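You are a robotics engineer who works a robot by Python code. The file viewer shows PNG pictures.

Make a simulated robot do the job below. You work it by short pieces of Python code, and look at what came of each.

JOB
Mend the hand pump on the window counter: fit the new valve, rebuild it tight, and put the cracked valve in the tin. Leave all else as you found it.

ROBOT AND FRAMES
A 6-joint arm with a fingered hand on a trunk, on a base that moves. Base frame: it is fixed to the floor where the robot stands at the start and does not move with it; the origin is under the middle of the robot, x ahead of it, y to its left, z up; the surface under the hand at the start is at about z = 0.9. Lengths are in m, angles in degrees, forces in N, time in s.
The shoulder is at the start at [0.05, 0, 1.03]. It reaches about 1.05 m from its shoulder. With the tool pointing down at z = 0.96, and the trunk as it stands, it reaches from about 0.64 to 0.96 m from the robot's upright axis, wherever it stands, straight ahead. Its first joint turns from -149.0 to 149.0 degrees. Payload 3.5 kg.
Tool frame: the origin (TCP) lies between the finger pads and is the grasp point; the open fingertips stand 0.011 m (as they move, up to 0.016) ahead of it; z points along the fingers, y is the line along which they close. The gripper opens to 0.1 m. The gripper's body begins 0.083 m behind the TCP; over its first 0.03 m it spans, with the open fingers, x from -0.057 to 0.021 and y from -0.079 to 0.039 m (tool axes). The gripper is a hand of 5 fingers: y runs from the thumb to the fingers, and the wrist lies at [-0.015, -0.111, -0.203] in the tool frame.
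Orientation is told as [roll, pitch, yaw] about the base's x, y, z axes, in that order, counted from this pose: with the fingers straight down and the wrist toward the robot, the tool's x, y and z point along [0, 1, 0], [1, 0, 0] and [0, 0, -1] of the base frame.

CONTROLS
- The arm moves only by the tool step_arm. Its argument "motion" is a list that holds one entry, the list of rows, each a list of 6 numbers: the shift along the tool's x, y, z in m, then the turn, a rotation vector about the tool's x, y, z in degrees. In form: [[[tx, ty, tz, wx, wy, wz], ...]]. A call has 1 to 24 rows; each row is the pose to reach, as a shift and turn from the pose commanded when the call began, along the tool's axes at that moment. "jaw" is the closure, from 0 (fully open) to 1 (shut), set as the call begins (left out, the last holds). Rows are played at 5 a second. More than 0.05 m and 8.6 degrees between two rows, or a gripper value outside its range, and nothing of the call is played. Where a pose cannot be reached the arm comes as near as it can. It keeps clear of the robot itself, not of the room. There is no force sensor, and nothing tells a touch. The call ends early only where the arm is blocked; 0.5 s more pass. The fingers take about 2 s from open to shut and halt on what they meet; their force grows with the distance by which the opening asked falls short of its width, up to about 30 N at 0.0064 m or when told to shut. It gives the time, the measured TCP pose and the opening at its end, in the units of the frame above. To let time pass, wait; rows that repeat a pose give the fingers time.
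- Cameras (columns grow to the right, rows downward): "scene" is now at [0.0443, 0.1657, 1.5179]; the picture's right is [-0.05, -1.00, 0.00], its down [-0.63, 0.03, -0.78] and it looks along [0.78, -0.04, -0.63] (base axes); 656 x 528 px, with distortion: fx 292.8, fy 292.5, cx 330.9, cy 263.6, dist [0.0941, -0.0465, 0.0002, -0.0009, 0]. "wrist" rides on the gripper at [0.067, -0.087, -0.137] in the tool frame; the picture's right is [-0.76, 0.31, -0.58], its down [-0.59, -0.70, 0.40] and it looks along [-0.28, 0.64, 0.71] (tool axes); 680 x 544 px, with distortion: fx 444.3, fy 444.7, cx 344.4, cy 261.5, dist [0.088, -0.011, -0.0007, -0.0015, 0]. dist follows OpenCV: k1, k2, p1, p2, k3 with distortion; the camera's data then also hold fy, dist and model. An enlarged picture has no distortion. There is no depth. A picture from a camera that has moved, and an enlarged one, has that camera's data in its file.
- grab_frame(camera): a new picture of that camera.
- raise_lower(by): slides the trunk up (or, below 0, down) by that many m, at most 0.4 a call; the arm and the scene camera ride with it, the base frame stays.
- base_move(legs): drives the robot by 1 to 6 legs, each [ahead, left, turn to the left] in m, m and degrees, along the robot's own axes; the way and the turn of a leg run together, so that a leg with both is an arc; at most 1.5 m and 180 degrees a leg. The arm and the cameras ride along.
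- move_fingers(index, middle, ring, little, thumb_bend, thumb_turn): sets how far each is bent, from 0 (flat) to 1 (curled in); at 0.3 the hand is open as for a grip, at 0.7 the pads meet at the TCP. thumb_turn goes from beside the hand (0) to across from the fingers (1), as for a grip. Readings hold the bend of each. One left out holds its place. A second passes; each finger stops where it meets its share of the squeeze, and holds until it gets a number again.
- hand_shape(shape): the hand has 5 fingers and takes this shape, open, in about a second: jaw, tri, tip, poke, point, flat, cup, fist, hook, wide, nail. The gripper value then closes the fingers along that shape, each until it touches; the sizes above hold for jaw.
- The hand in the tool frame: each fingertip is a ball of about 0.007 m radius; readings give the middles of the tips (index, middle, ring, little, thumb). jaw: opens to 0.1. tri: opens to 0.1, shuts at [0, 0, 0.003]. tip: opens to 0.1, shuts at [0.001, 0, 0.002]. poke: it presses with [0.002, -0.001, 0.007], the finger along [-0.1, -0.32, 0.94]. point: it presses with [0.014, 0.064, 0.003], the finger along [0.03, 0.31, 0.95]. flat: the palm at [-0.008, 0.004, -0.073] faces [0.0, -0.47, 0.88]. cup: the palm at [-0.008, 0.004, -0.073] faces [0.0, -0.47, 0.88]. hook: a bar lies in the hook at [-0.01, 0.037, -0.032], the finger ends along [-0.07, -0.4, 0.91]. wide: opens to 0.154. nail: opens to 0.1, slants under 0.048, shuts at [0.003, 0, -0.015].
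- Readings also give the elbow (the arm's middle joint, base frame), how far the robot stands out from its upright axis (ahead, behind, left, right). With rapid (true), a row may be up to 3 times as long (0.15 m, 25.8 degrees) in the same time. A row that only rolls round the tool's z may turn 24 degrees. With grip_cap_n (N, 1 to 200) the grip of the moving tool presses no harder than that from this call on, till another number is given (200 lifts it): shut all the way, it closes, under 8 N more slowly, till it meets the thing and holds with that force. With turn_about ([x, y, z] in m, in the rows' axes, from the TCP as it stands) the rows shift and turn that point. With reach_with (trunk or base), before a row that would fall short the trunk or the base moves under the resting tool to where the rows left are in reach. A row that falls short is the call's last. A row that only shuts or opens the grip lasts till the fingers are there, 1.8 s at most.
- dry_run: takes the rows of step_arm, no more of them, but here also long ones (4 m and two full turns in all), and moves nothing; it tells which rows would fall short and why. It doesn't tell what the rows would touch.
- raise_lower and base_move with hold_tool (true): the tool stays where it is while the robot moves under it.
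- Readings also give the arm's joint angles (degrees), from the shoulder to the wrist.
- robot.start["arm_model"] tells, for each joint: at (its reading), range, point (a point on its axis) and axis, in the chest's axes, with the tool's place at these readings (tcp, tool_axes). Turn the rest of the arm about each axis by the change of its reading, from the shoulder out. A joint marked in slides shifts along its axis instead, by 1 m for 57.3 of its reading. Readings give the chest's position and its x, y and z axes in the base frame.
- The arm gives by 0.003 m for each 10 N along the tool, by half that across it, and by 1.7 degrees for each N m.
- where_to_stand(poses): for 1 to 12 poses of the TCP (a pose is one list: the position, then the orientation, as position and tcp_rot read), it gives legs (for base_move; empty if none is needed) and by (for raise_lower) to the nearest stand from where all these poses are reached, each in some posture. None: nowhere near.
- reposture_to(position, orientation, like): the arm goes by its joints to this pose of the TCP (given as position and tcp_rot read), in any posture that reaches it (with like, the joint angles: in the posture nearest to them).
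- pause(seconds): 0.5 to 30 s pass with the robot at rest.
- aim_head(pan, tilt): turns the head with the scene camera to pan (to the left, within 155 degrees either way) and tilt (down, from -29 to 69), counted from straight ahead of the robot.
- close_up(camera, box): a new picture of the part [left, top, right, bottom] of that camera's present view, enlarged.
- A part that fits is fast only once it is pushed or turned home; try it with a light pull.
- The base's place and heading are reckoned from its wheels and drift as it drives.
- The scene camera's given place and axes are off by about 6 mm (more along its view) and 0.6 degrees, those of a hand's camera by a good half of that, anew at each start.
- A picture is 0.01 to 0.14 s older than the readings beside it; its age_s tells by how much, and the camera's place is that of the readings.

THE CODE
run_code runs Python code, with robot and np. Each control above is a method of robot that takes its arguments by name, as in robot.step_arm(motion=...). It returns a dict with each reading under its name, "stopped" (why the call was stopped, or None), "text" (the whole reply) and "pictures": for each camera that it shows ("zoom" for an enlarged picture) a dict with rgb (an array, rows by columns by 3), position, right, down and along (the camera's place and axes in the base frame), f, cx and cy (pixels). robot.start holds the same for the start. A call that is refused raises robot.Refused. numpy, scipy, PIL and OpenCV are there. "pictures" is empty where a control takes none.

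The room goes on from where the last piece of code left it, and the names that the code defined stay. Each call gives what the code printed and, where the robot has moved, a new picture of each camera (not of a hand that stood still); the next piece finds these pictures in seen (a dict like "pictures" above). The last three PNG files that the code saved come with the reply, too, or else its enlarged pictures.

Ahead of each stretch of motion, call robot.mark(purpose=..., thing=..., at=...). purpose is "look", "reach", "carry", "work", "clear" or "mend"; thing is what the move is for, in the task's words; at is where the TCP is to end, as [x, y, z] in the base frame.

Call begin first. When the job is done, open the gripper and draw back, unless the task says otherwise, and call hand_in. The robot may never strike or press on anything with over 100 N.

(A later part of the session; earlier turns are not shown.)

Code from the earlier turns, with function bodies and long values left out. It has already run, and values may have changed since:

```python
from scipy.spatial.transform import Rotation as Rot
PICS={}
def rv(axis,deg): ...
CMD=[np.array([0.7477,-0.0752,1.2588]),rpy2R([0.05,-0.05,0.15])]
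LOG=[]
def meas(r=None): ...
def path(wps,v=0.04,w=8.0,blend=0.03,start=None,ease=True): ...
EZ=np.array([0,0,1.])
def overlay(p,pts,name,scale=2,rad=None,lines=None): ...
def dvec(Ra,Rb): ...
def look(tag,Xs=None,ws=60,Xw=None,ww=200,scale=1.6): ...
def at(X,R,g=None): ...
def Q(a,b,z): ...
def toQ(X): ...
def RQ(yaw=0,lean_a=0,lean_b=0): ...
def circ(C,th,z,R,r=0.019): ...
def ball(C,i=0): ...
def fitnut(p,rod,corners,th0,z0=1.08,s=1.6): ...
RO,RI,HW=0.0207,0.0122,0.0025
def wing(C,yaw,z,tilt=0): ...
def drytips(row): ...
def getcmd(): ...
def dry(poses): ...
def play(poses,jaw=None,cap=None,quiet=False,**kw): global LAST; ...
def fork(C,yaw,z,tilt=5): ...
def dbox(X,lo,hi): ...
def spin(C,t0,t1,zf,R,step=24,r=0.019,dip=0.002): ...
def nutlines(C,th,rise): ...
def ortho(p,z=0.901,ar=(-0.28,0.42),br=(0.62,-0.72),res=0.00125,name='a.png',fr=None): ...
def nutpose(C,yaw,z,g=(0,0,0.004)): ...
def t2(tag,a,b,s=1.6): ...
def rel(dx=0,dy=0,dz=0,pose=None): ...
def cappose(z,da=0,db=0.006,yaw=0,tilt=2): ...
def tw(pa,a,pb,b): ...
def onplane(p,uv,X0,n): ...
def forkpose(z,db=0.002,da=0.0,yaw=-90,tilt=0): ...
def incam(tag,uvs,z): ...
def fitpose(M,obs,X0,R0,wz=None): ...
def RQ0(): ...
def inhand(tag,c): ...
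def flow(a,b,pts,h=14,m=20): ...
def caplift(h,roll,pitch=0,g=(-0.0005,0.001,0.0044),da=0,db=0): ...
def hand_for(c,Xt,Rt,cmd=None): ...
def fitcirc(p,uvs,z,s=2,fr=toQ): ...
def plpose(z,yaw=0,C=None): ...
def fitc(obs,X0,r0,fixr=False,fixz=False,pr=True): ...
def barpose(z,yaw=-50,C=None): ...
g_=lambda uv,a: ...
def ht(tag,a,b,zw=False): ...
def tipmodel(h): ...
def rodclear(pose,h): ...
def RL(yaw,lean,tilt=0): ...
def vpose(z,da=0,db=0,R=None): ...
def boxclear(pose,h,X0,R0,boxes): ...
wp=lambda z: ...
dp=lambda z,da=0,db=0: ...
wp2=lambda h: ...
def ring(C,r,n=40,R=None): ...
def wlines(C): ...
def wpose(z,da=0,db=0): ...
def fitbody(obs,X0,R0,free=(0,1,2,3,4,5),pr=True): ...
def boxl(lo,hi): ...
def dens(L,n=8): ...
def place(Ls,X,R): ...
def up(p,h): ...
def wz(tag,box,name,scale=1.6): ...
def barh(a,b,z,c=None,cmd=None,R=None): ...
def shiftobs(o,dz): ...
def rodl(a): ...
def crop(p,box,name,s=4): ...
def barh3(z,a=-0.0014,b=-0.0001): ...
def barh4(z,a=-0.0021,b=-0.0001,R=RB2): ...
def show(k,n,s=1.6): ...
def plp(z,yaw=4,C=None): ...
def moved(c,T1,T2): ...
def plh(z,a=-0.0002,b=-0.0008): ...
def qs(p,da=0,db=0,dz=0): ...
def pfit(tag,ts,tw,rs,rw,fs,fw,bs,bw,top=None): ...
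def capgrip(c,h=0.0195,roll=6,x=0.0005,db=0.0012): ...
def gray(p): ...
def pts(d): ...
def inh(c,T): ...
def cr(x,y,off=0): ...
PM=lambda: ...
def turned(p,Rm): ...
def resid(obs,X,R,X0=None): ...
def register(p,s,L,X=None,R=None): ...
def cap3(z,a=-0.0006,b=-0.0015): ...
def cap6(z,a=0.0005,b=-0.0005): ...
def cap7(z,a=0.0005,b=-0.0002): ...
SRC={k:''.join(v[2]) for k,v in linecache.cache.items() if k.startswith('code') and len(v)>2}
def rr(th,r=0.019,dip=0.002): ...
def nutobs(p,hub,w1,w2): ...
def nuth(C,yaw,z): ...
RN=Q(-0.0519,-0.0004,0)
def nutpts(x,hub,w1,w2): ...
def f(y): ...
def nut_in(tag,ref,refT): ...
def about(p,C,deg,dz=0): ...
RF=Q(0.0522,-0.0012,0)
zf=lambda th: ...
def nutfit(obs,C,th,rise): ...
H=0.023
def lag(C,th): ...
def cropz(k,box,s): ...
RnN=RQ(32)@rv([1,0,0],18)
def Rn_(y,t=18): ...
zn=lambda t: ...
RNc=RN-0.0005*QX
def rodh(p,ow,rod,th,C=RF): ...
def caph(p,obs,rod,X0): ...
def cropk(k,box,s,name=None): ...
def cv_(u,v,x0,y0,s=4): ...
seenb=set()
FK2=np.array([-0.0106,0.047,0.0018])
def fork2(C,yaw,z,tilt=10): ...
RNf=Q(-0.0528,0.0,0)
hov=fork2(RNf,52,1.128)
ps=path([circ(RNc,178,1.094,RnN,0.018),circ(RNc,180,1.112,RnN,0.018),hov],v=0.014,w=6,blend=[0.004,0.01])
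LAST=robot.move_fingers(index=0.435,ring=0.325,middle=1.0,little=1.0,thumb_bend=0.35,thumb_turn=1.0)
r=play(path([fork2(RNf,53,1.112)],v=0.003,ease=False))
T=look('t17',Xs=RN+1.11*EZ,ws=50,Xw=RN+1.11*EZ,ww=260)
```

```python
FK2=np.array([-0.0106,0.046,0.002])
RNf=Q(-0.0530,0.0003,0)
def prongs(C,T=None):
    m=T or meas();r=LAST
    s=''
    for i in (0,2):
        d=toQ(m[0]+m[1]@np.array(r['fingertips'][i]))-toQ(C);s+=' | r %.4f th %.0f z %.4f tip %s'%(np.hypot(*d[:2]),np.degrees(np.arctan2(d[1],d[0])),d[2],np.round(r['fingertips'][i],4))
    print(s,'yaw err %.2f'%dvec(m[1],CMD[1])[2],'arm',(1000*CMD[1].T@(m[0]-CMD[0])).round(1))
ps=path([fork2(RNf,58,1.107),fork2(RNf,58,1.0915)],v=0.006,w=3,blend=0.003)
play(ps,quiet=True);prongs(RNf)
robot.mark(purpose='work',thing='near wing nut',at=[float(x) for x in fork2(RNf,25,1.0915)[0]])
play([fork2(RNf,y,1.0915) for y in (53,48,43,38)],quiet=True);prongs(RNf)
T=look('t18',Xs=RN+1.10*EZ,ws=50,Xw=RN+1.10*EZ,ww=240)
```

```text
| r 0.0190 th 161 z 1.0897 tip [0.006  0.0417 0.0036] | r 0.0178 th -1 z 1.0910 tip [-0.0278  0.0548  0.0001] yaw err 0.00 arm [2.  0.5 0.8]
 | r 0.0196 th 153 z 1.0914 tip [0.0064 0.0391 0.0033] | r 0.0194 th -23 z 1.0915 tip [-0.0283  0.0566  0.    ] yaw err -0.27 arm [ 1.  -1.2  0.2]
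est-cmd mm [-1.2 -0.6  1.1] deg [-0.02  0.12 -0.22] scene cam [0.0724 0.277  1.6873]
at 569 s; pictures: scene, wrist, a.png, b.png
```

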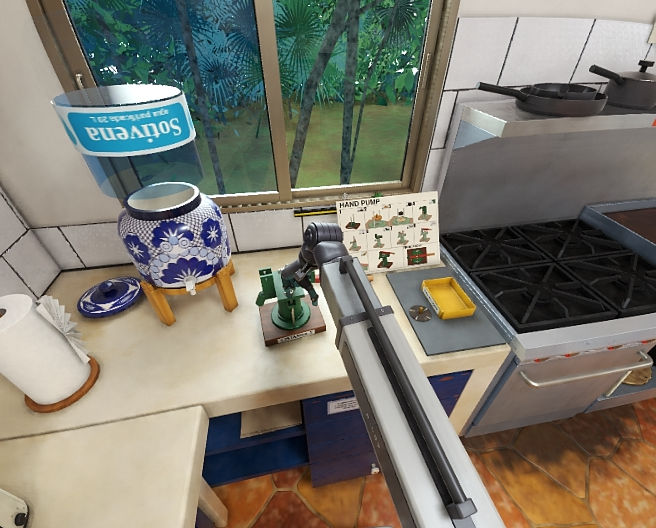

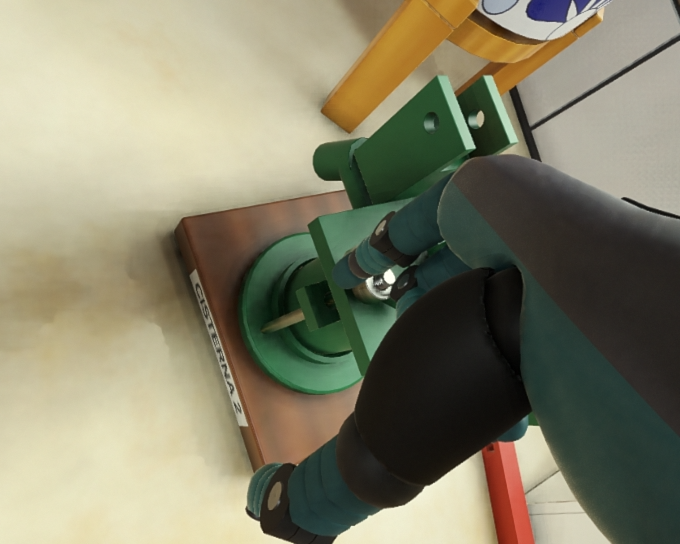

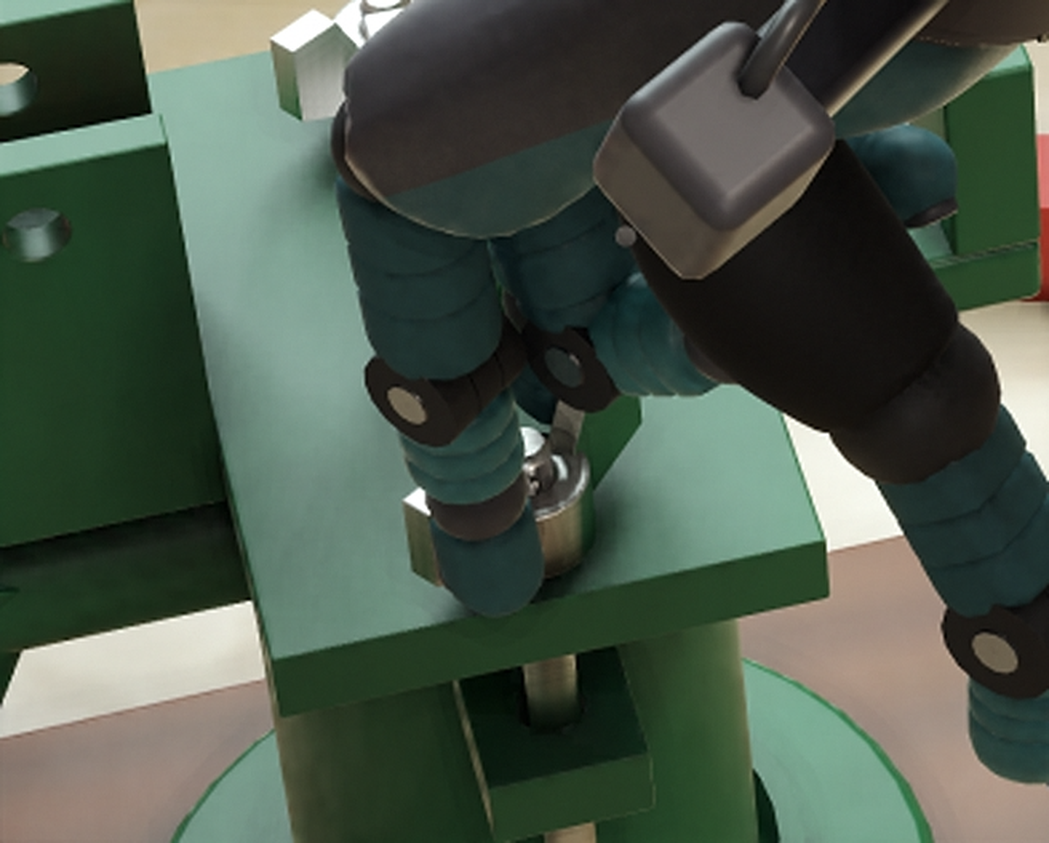

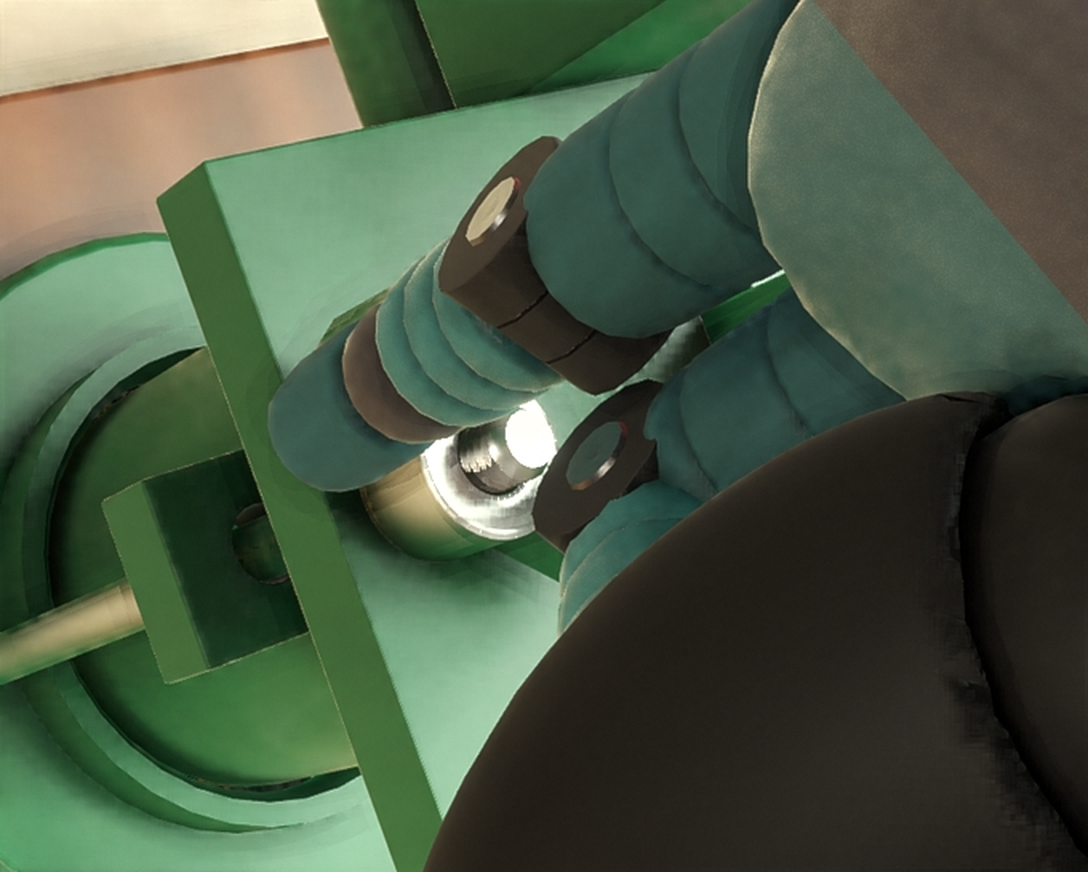

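```python
for ys in ((34,30),(26,22)):
    play([fork2(RNf,y,1.0915) for y in ys],quiet=True);prongs(RNf)
    t=LAST['fingertips']
    if t[2][1]-t[0][1]>0.028: break
T=look('t19',Xs=RN+1.10*EZ,ws=50,Xw=RN+1.10*EZ,ww=240)
```

```text
| r 0.0211 th 153 z 1.0904 tip [0.0057 0.0343 0.005 ] | r 0.0188 th -26 z 1.0925 tip [-0.0276  0.0557 -0.0009] yaw err -0.05 arm [1.4 0.4 0.1]
 | r 0.0182 th 137 z 1.0908 tip [0.0061 0.0392 0.0038] | r 0.0188 th -45 z 1.0904 tip [-0.0277  0.0541  0.0016] yaw err 0.38 arm [-0.5 -0.7  0.2]
est-cmd mm [-0.6 -1.2  0.8] deg [-0.17  0.05  0.37] scene cam [0.0721 0.277  1.6873]
at 571 s; pictures: scene, wrist, a.png, b.png
```

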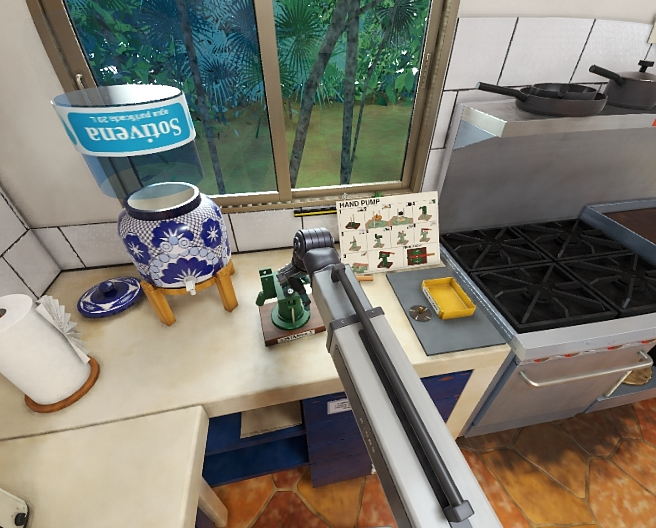

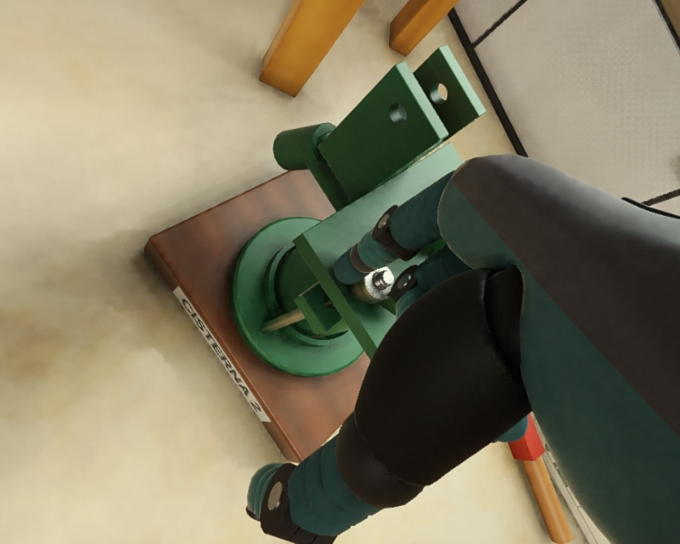

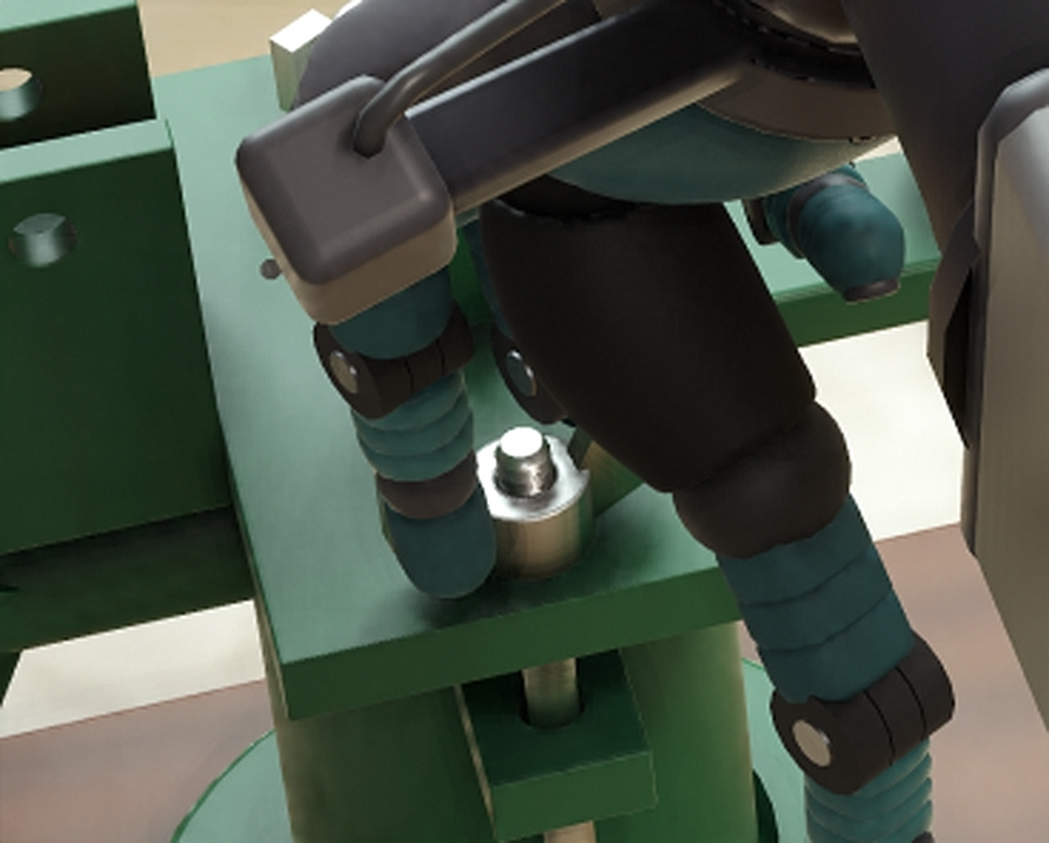

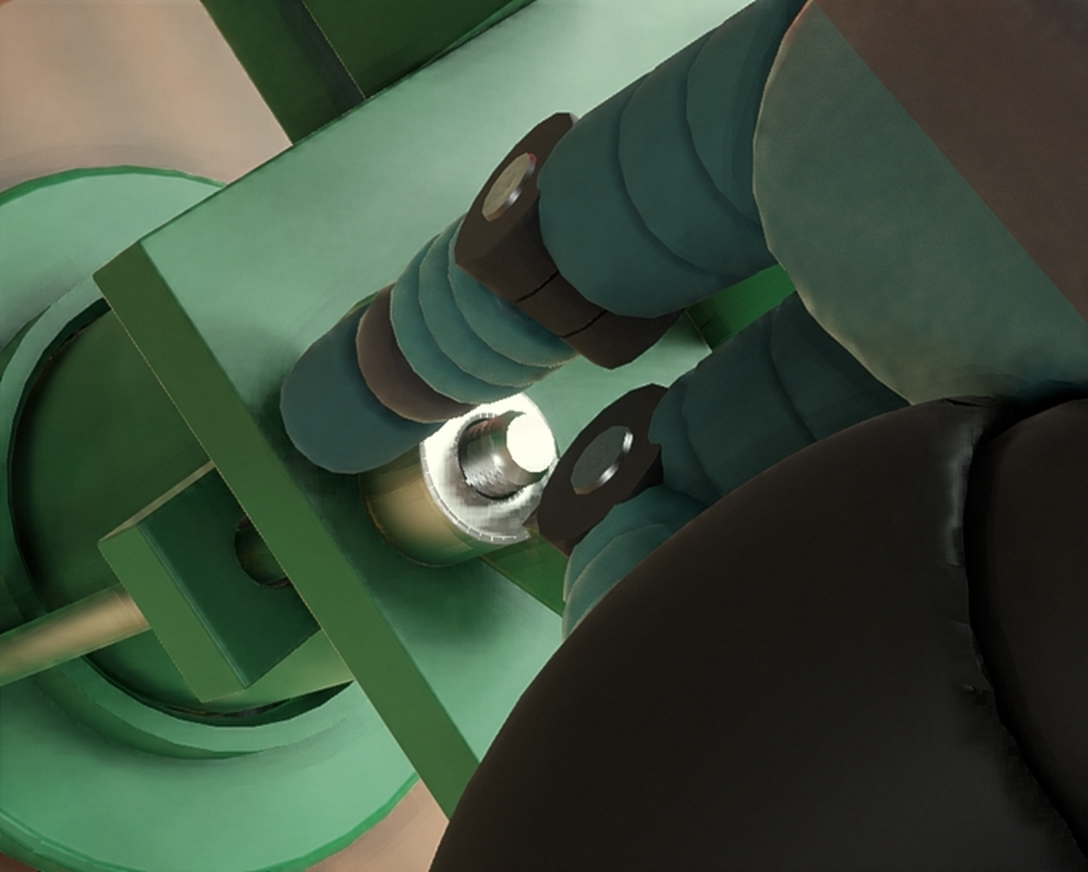

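```python
robot.mark(purpose='work',thing='near wing nut',at=[float(x) for x in fork2(RNf,-8,1.0915)[0]])
for ys in ((17,12),(7,2),(-3,-8)):
    play([fork2(RNf,y,1.0915) for y in ys],quiet=True);prongs(RNf)
    t=LAST['fingertips']
    if t[2][1]-t[0][1]>0.026: break
T=look('t20',Xs=RN+1.10*EZ,ws=50,Xw=RN+1.10*EZ,ww=240)
```

```text
| r 0.0195 th 129 z 1.0916 tip [0.0064 0.0383 0.0038] | r 0.0185 th -51 z 1.0912 tip [-0.0275  0.0552  0.0011] yaw err 0.10 arm [ 0.3 -1.  -0.4]
 | r 0.0205 th 120 z 1.0907 tip [0.0059 0.0394 0.0042] | r 0.0156 th -64 z 1.0925 tip [-0.0265  0.0548 -0.0005] yaw err -0.00 arm [ 1.6 -2.7  0.1]
 | r 0.0194 th 110 z 1.0911 tip [0.0059 0.0387 0.0043] | r 0.0184 th -72 z 1.0927 tip [-0.0278  0.0554 -0.0002] yaw err 0.05 arm [ 0.6 -1.6 -0.2]
est-cmd mm [-2.2  0.2  0.8] deg [ 0.02 -0.12  0.08] scene cam [0.0722 0.2778 1.6872]
at 574 s; pictures: scene, wrist, a.png, b.png
```

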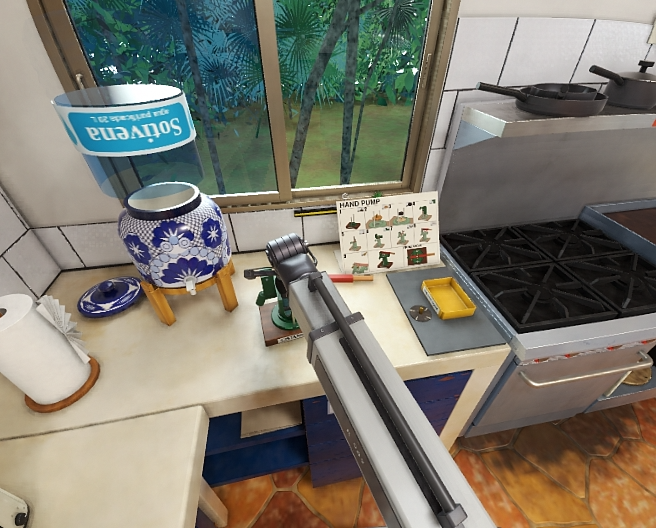

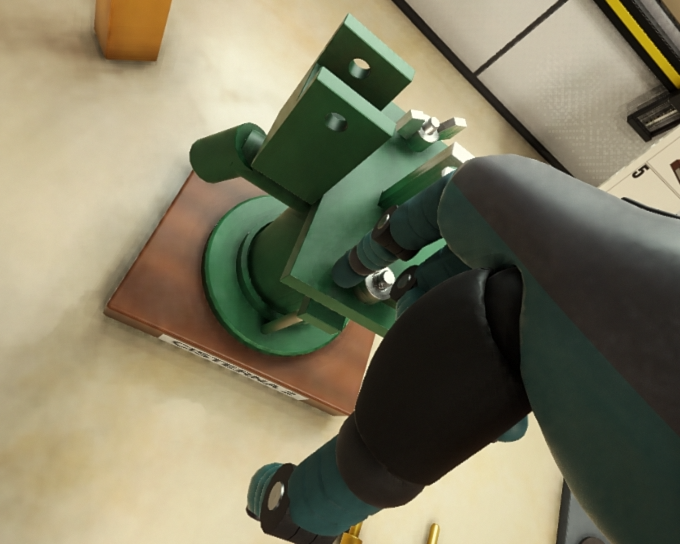

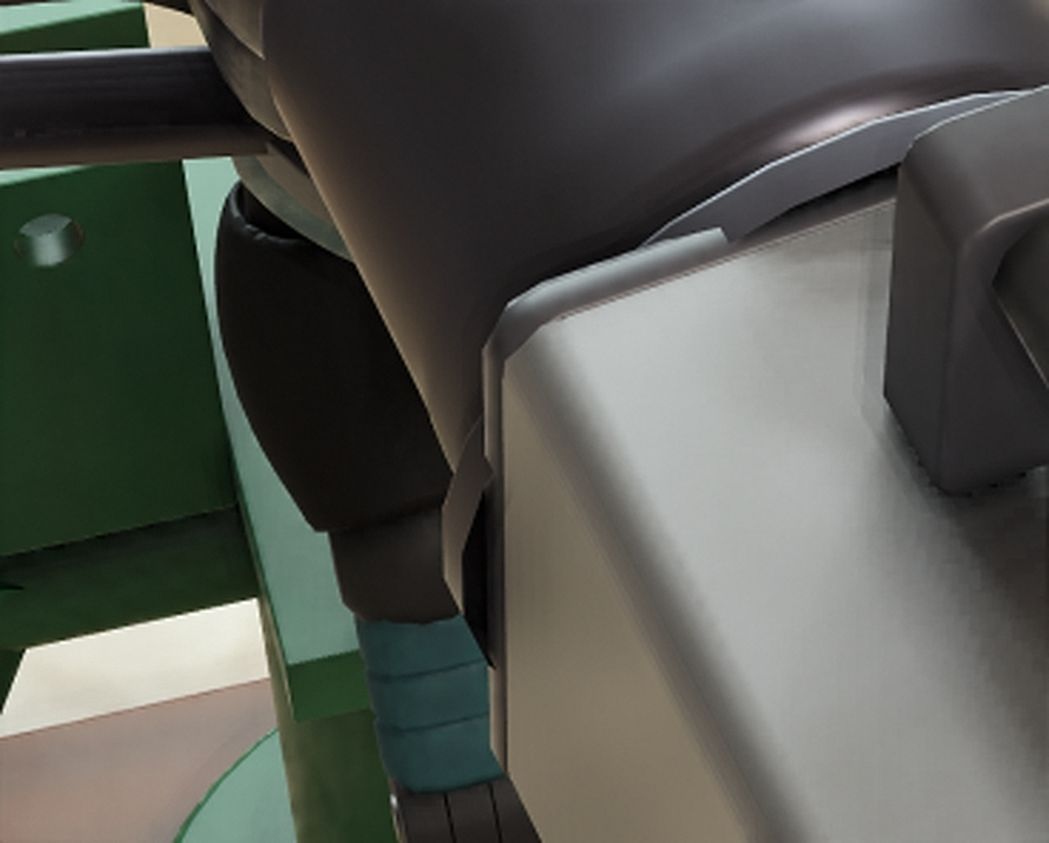

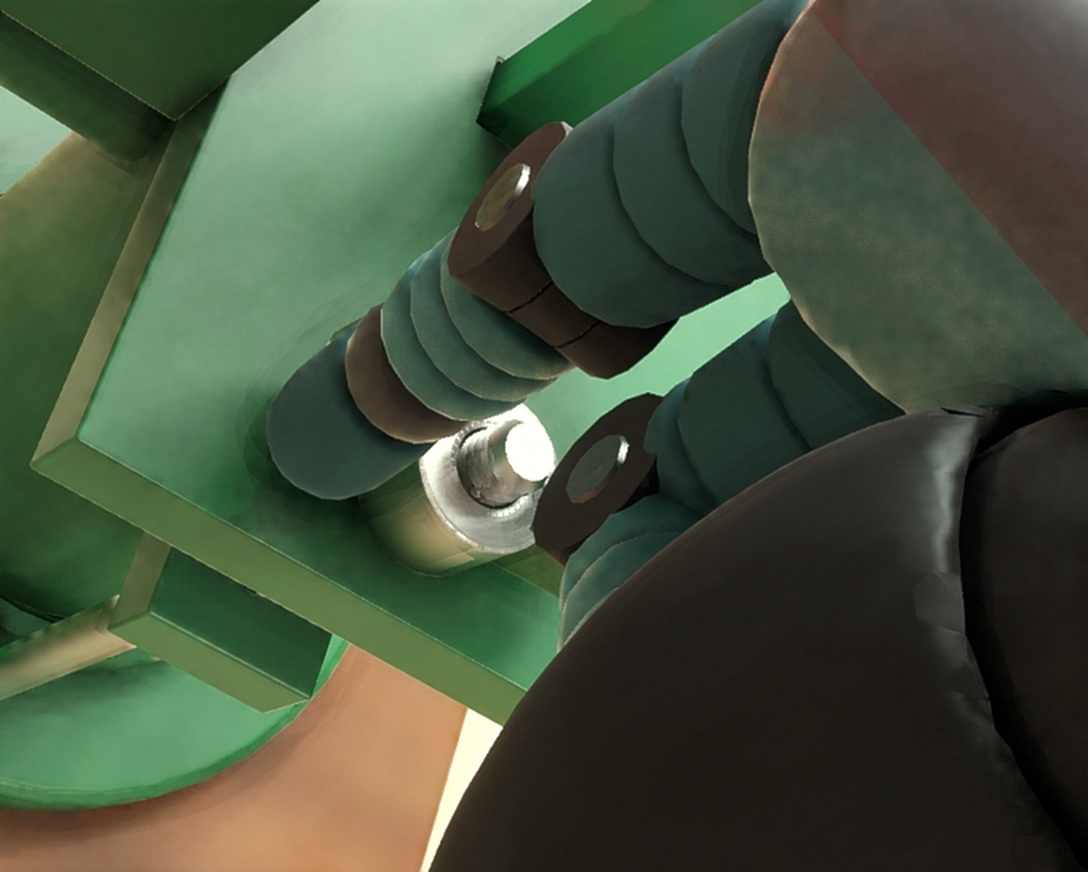

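```python
print(dry([fork2(RNf,y,1.0915) for y in np.arange(-14,-86,-6)]))
robot.mark(purpose='work',thing='near wing nut',at=[float(x) for x in fork2(RNf,-60,1.0915)[0]])
for ys in ((-14,-20),(-26,-32),(-38,-44),(-50,-56)):
    play([fork2(RNf,y,1.0915) for y in ys],quiet=True);prongs(RNf)
    t=LAST['fingertips']
    if t[2][1]-t[0][1]>0.025: break
T=look('t21',Xs=RN+1.10*EZ,ws=70,Xw=RN+1.09*EZ,ww=300)
```

```text
every row is in reach
 | r 0.0214 th 111 z 1.0921 tip [0.006  0.0335 0.0037] | r 0.0193 th -80 z 1.0924 tip [-0.0269  0.0568 -0.0006] yaw err -0.03 arm [-0.3 -1.3  0.1]
 | r 0.0198 th 90 z 1.0923 tip [0.0059 0.0365 0.0039] | r 0.0187 th -89 z 1.0926 tip [-0.0268  0.0565  0.0002] yaw err 0.35 arm [ 0.2 -0.9 -0.7]
 | r 0.0184 th 85 z 1.0923 tip [0.0056 0.0351 0.0041] | r 0.0212 th -103 z 1.0929 tip [-0.027   0.057  -0.0004] yaw err 0.30 arm [-2.1 -0.6 -0.7]
 | r 0.0214 th 83 z 1.0922 tip [0.0043 0.0317 0.0039] | r 0.0209 th -117 z 1.0914 tip [-0.0284  0.0573  0.0003] yaw err 0.65 arm [-1.1 -1.6  0.3]
est-cmd mm [-1.6 -0.2  0.8] deg [-0.17 -0.16  0.67] scene cam [0.0726 0.2779 1.6871]
at 578 s; pictures: scene, wrist, a.png, b.png
```

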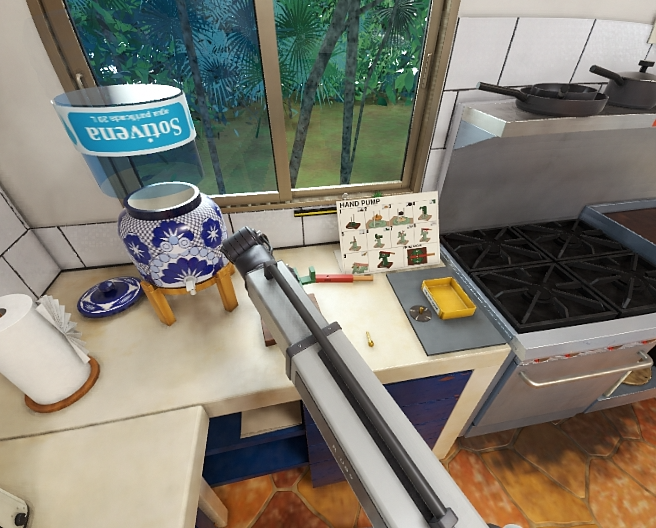

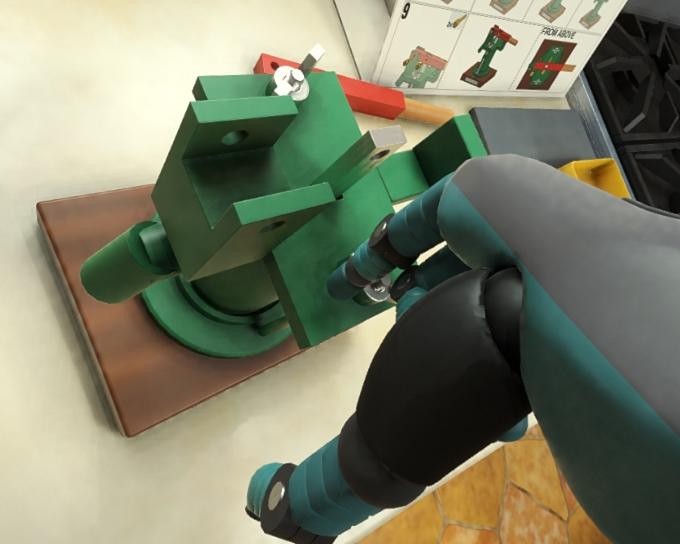

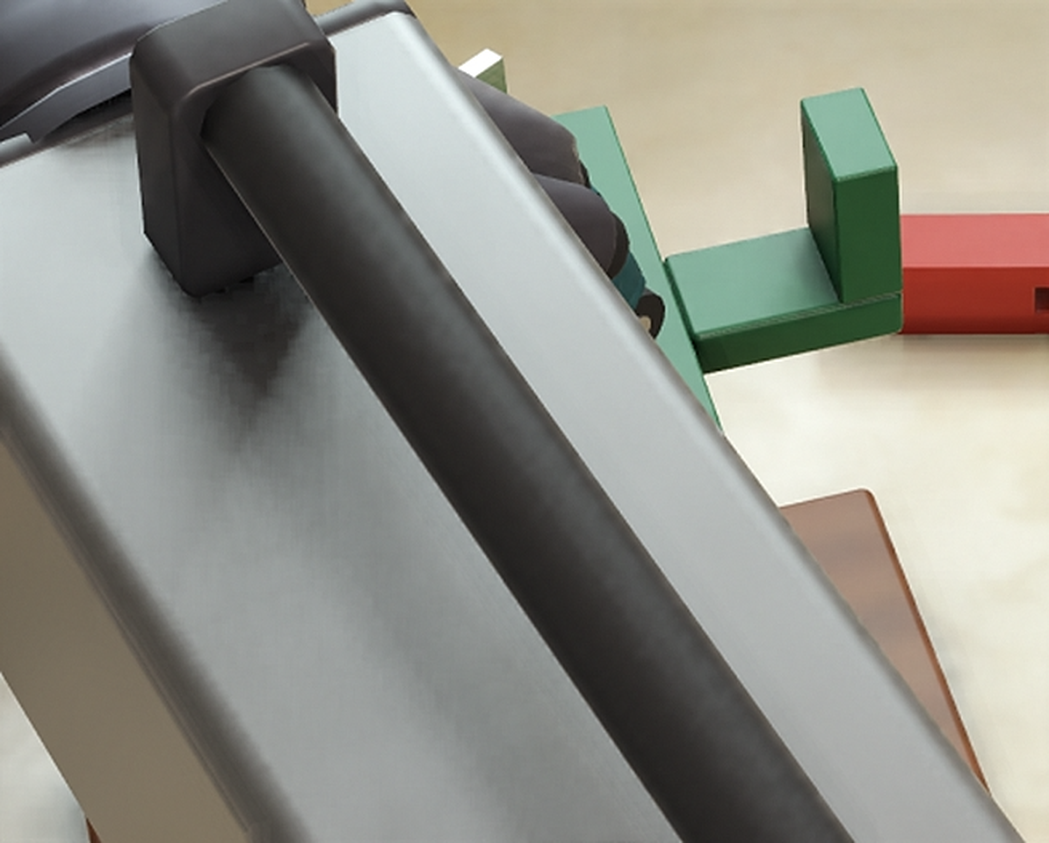

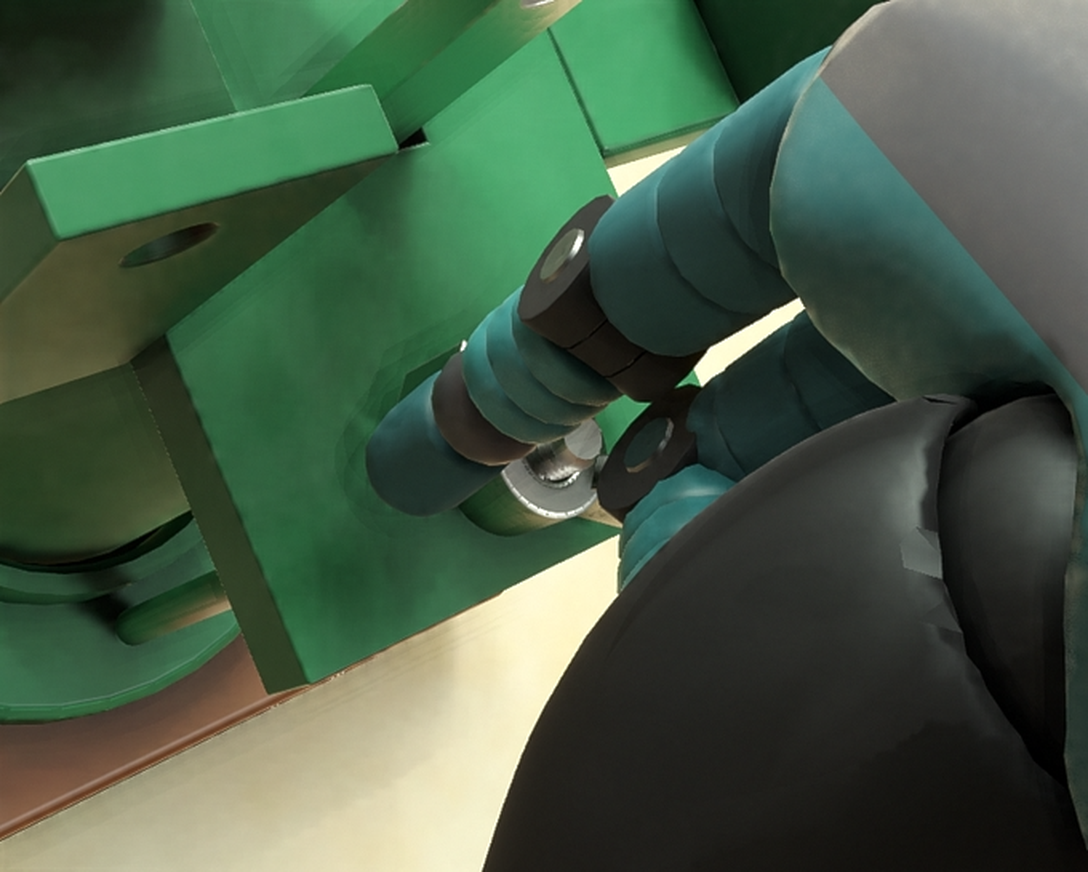

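```python
LAST=robot.move_fingers(index=0.35,ring=0.40);print(LAST['clock'],LAST['bend']);prongs(RNf)
T=look('t22',Xs=Q(0,-0.06,1.0),ws=70,Xw=RN+1.09*EZ,ww=300)
```

```text
579.2 [0.48, 1.0, 0.3, 1.0, 0.33, 0.99]
 | r 0.0212 th 75 z 1.0921 tip [0.0051 0.0336 0.0045] | r 0.0211 th -107 z 1.0946 tip [-0.0277  0.0595 -0.0026] yaw err 0.55 arm [ 0.1 -1.2 -0.7]
est-cmd mm [-1.8  0.9  0.6] deg [ 0.02 -0.01  0.55] scene cam [0.072  0.2786 1.6871]
at 579 s; pictures: scene, wrist, a.png, b.png
```

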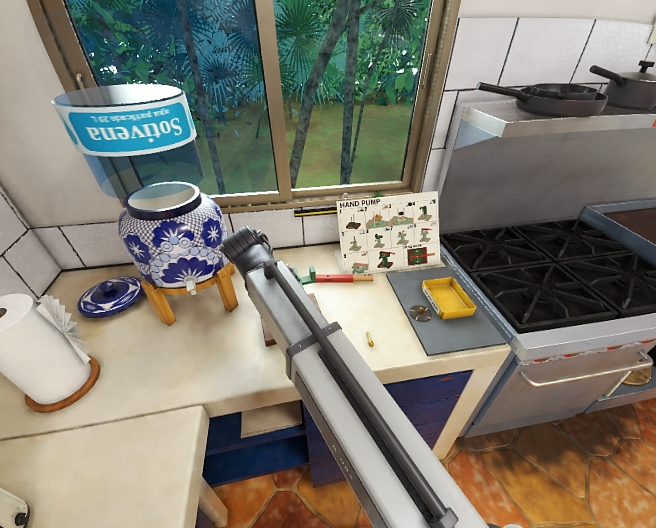

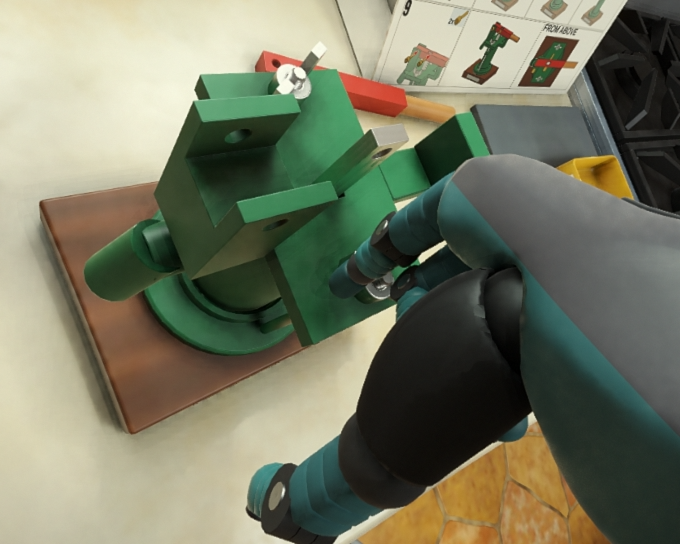

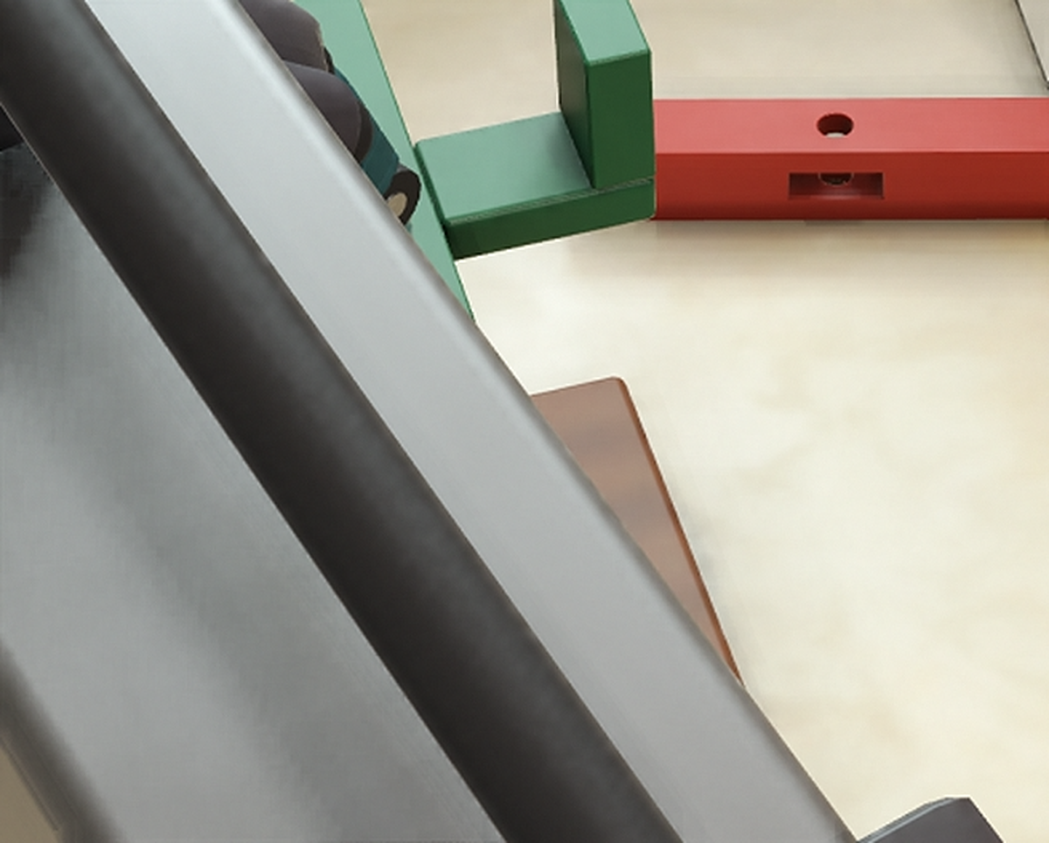

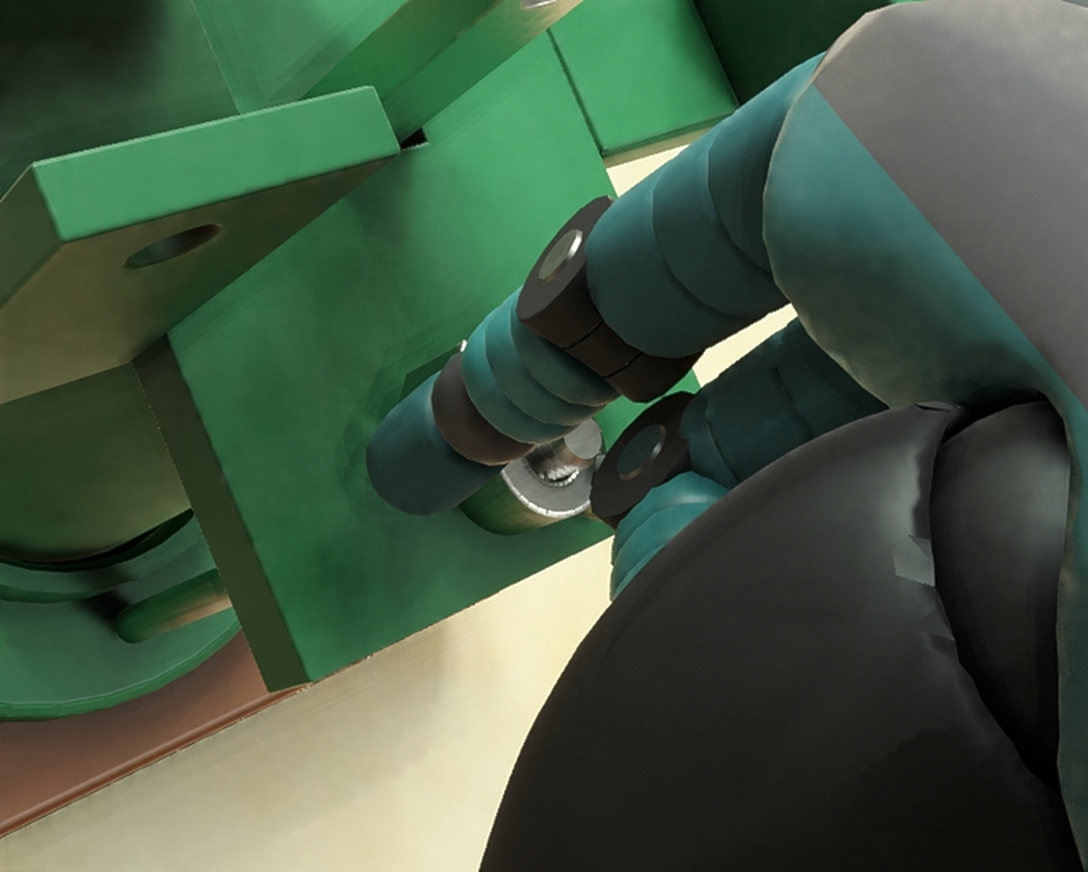

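```python
play([fork2(RNf,y,1.0912) for y in (-60,-64,-67)],quiet=True);prongs(RNf)
T=look('t23',Xs=Q(0,-0.06,1.0),ws=70,Xw=RN+1.09*EZ,ww=300)
overlay(PICS['t22_wz'],[],'a.png',1.6,lines=nutlines(Q(-0.0534,0.0008,0),47,-0.001))
overlay(PICS['t23_wz'],[],'b.png',1.6,lines=nutlines(Q(-0.0534,0.0008,0),47,-0.001))
```

```text
| r 0.0232 th 71 z 1.0933 tip [0.0056 0.0306 0.0034] | r 0.0224 th -113 z 1.0934 tip [-0.0265  0.0623 -0.0026] yaw err 0.70 arm [-1.  -1.8 -0.5]
est-cmd mm [-3.   0.9  0.8] deg [ 0.33 -0.18  0.78] scene cam [0.072  0.2784 1.6871]
at 580 s; pictures: scene, wrist, a.png, b.png
```

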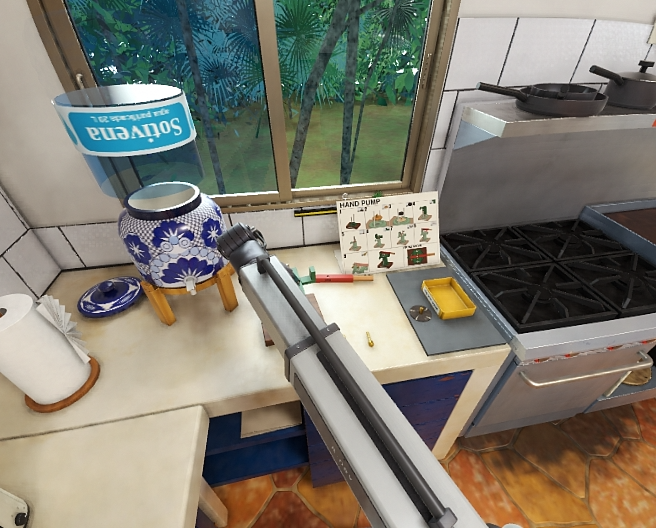

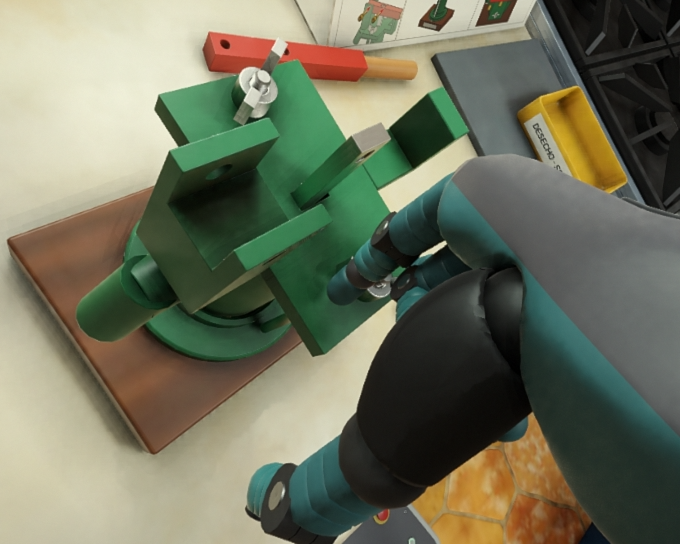

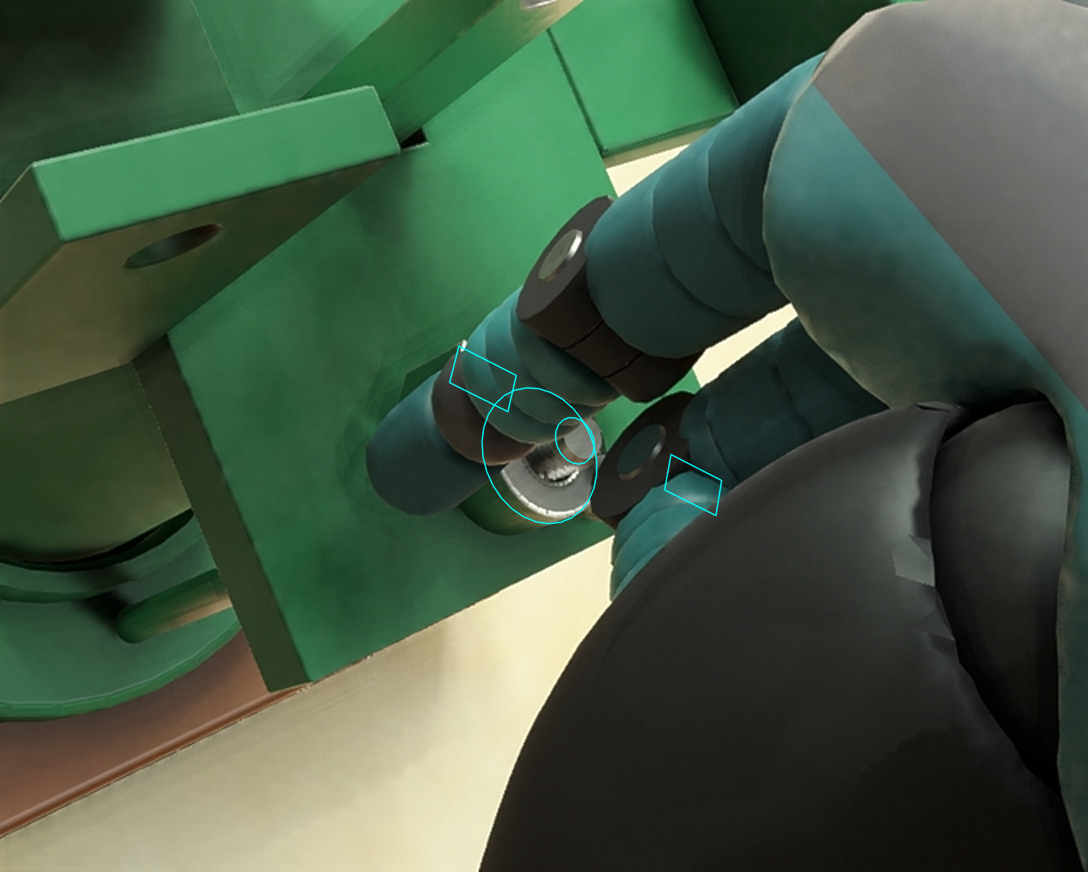

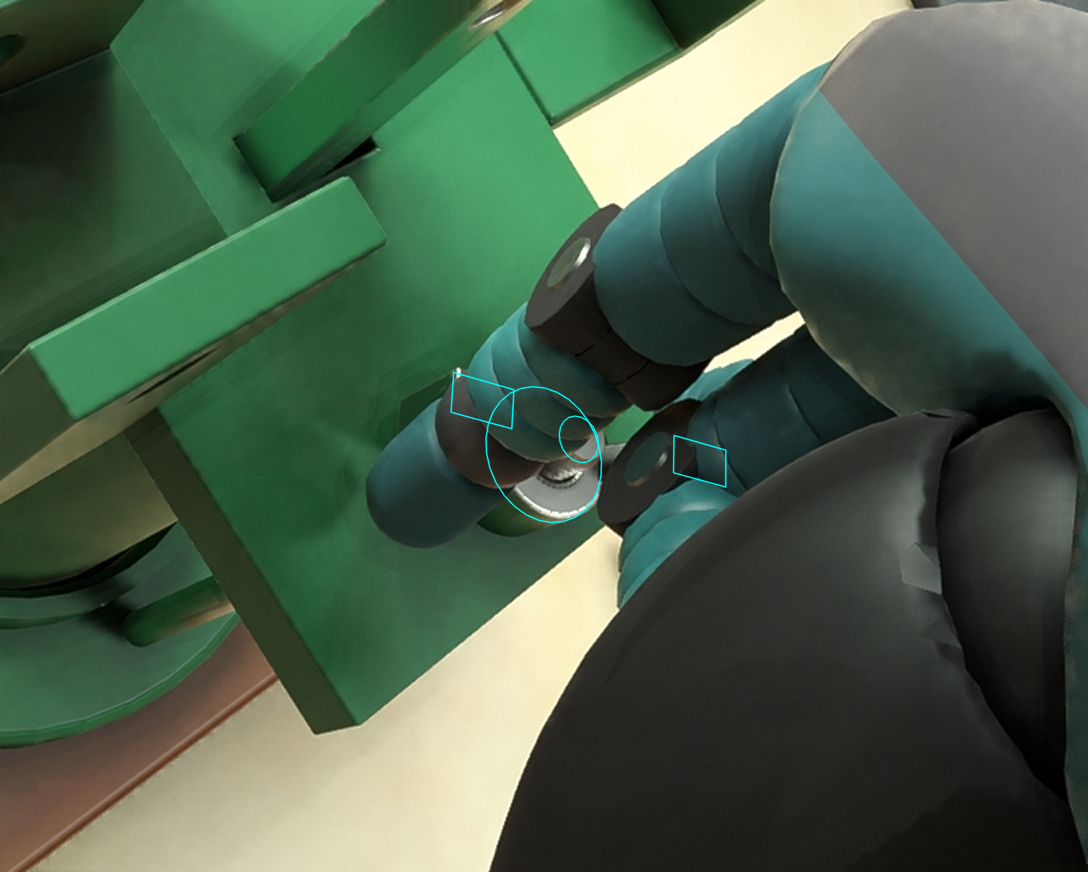

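```python
RFf=Q(0.0518,-0.0005,0)
robot.mark(purpose='reach',thing='far wing nut',at=[float(x) for x in fork2(RFf,56,1.0912)[0]])
LAST=robot.move_fingers(index=0.435,ring=0.325)
ps=path([fork2(RNf,-32,1.0935),fork2(RNf,-27,1.112),fork2(RNf,-10,1.162)],v=0.02,w=8,blend=[0.002,0.01])
play(ps,quiet=True);prongs(RNf)
LAST=robot.move_fingers(middle=0,little=0,thumb_bend=0,thumb_turn=0)
ps=path([fork2(RFf,54,1.156)],v=0.015,w=6)
print(len(ps),dry(ps))
r=play(ps);print(r['bend'],r['fingertips'])
T=look('t24',Xs=RF+1.14*EZ,ws=80,Xw=RF+1.10*EZ,ww=300)
```

```text
| r 0.0172 th 95 z 1.1597 tip [0.0057 0.0409 0.0045] | r 0.0231 th -97 z 1.1589 tip [-0.034   0.0464  0.0044] yaw err 0.07 arm [0.3 1.2 0.5]
13 every row is in reach
t 588.3 pump [ 0.0431 -0.0356  1.167 ] rpy [0.2, 10.2, 68.7] err mm(pump axes) [0.  0.2 1. ] rot err [-0.1  0.3 -0.2] gap 0.142 stopped None
[0.43, 0.0, 0.36, 0.0, 0.1, 0.1] [[0.0057, 0.0409, 0.0045], [-0.011, 0.1007, -0.0218], [-0.034, 0.0464, 0.0044], [-0.0546, 0.0718, -0.0383], [0.1066, -0.0402, -0.0853]]
est-cmd mm [ 0.5 -0.6  0.5] deg [-0.09  0.29 -0.14] scene cam [0.0735 0.2775 1.6872]
at 588 s; pictures: scene, wrist, a.png, b.png
```

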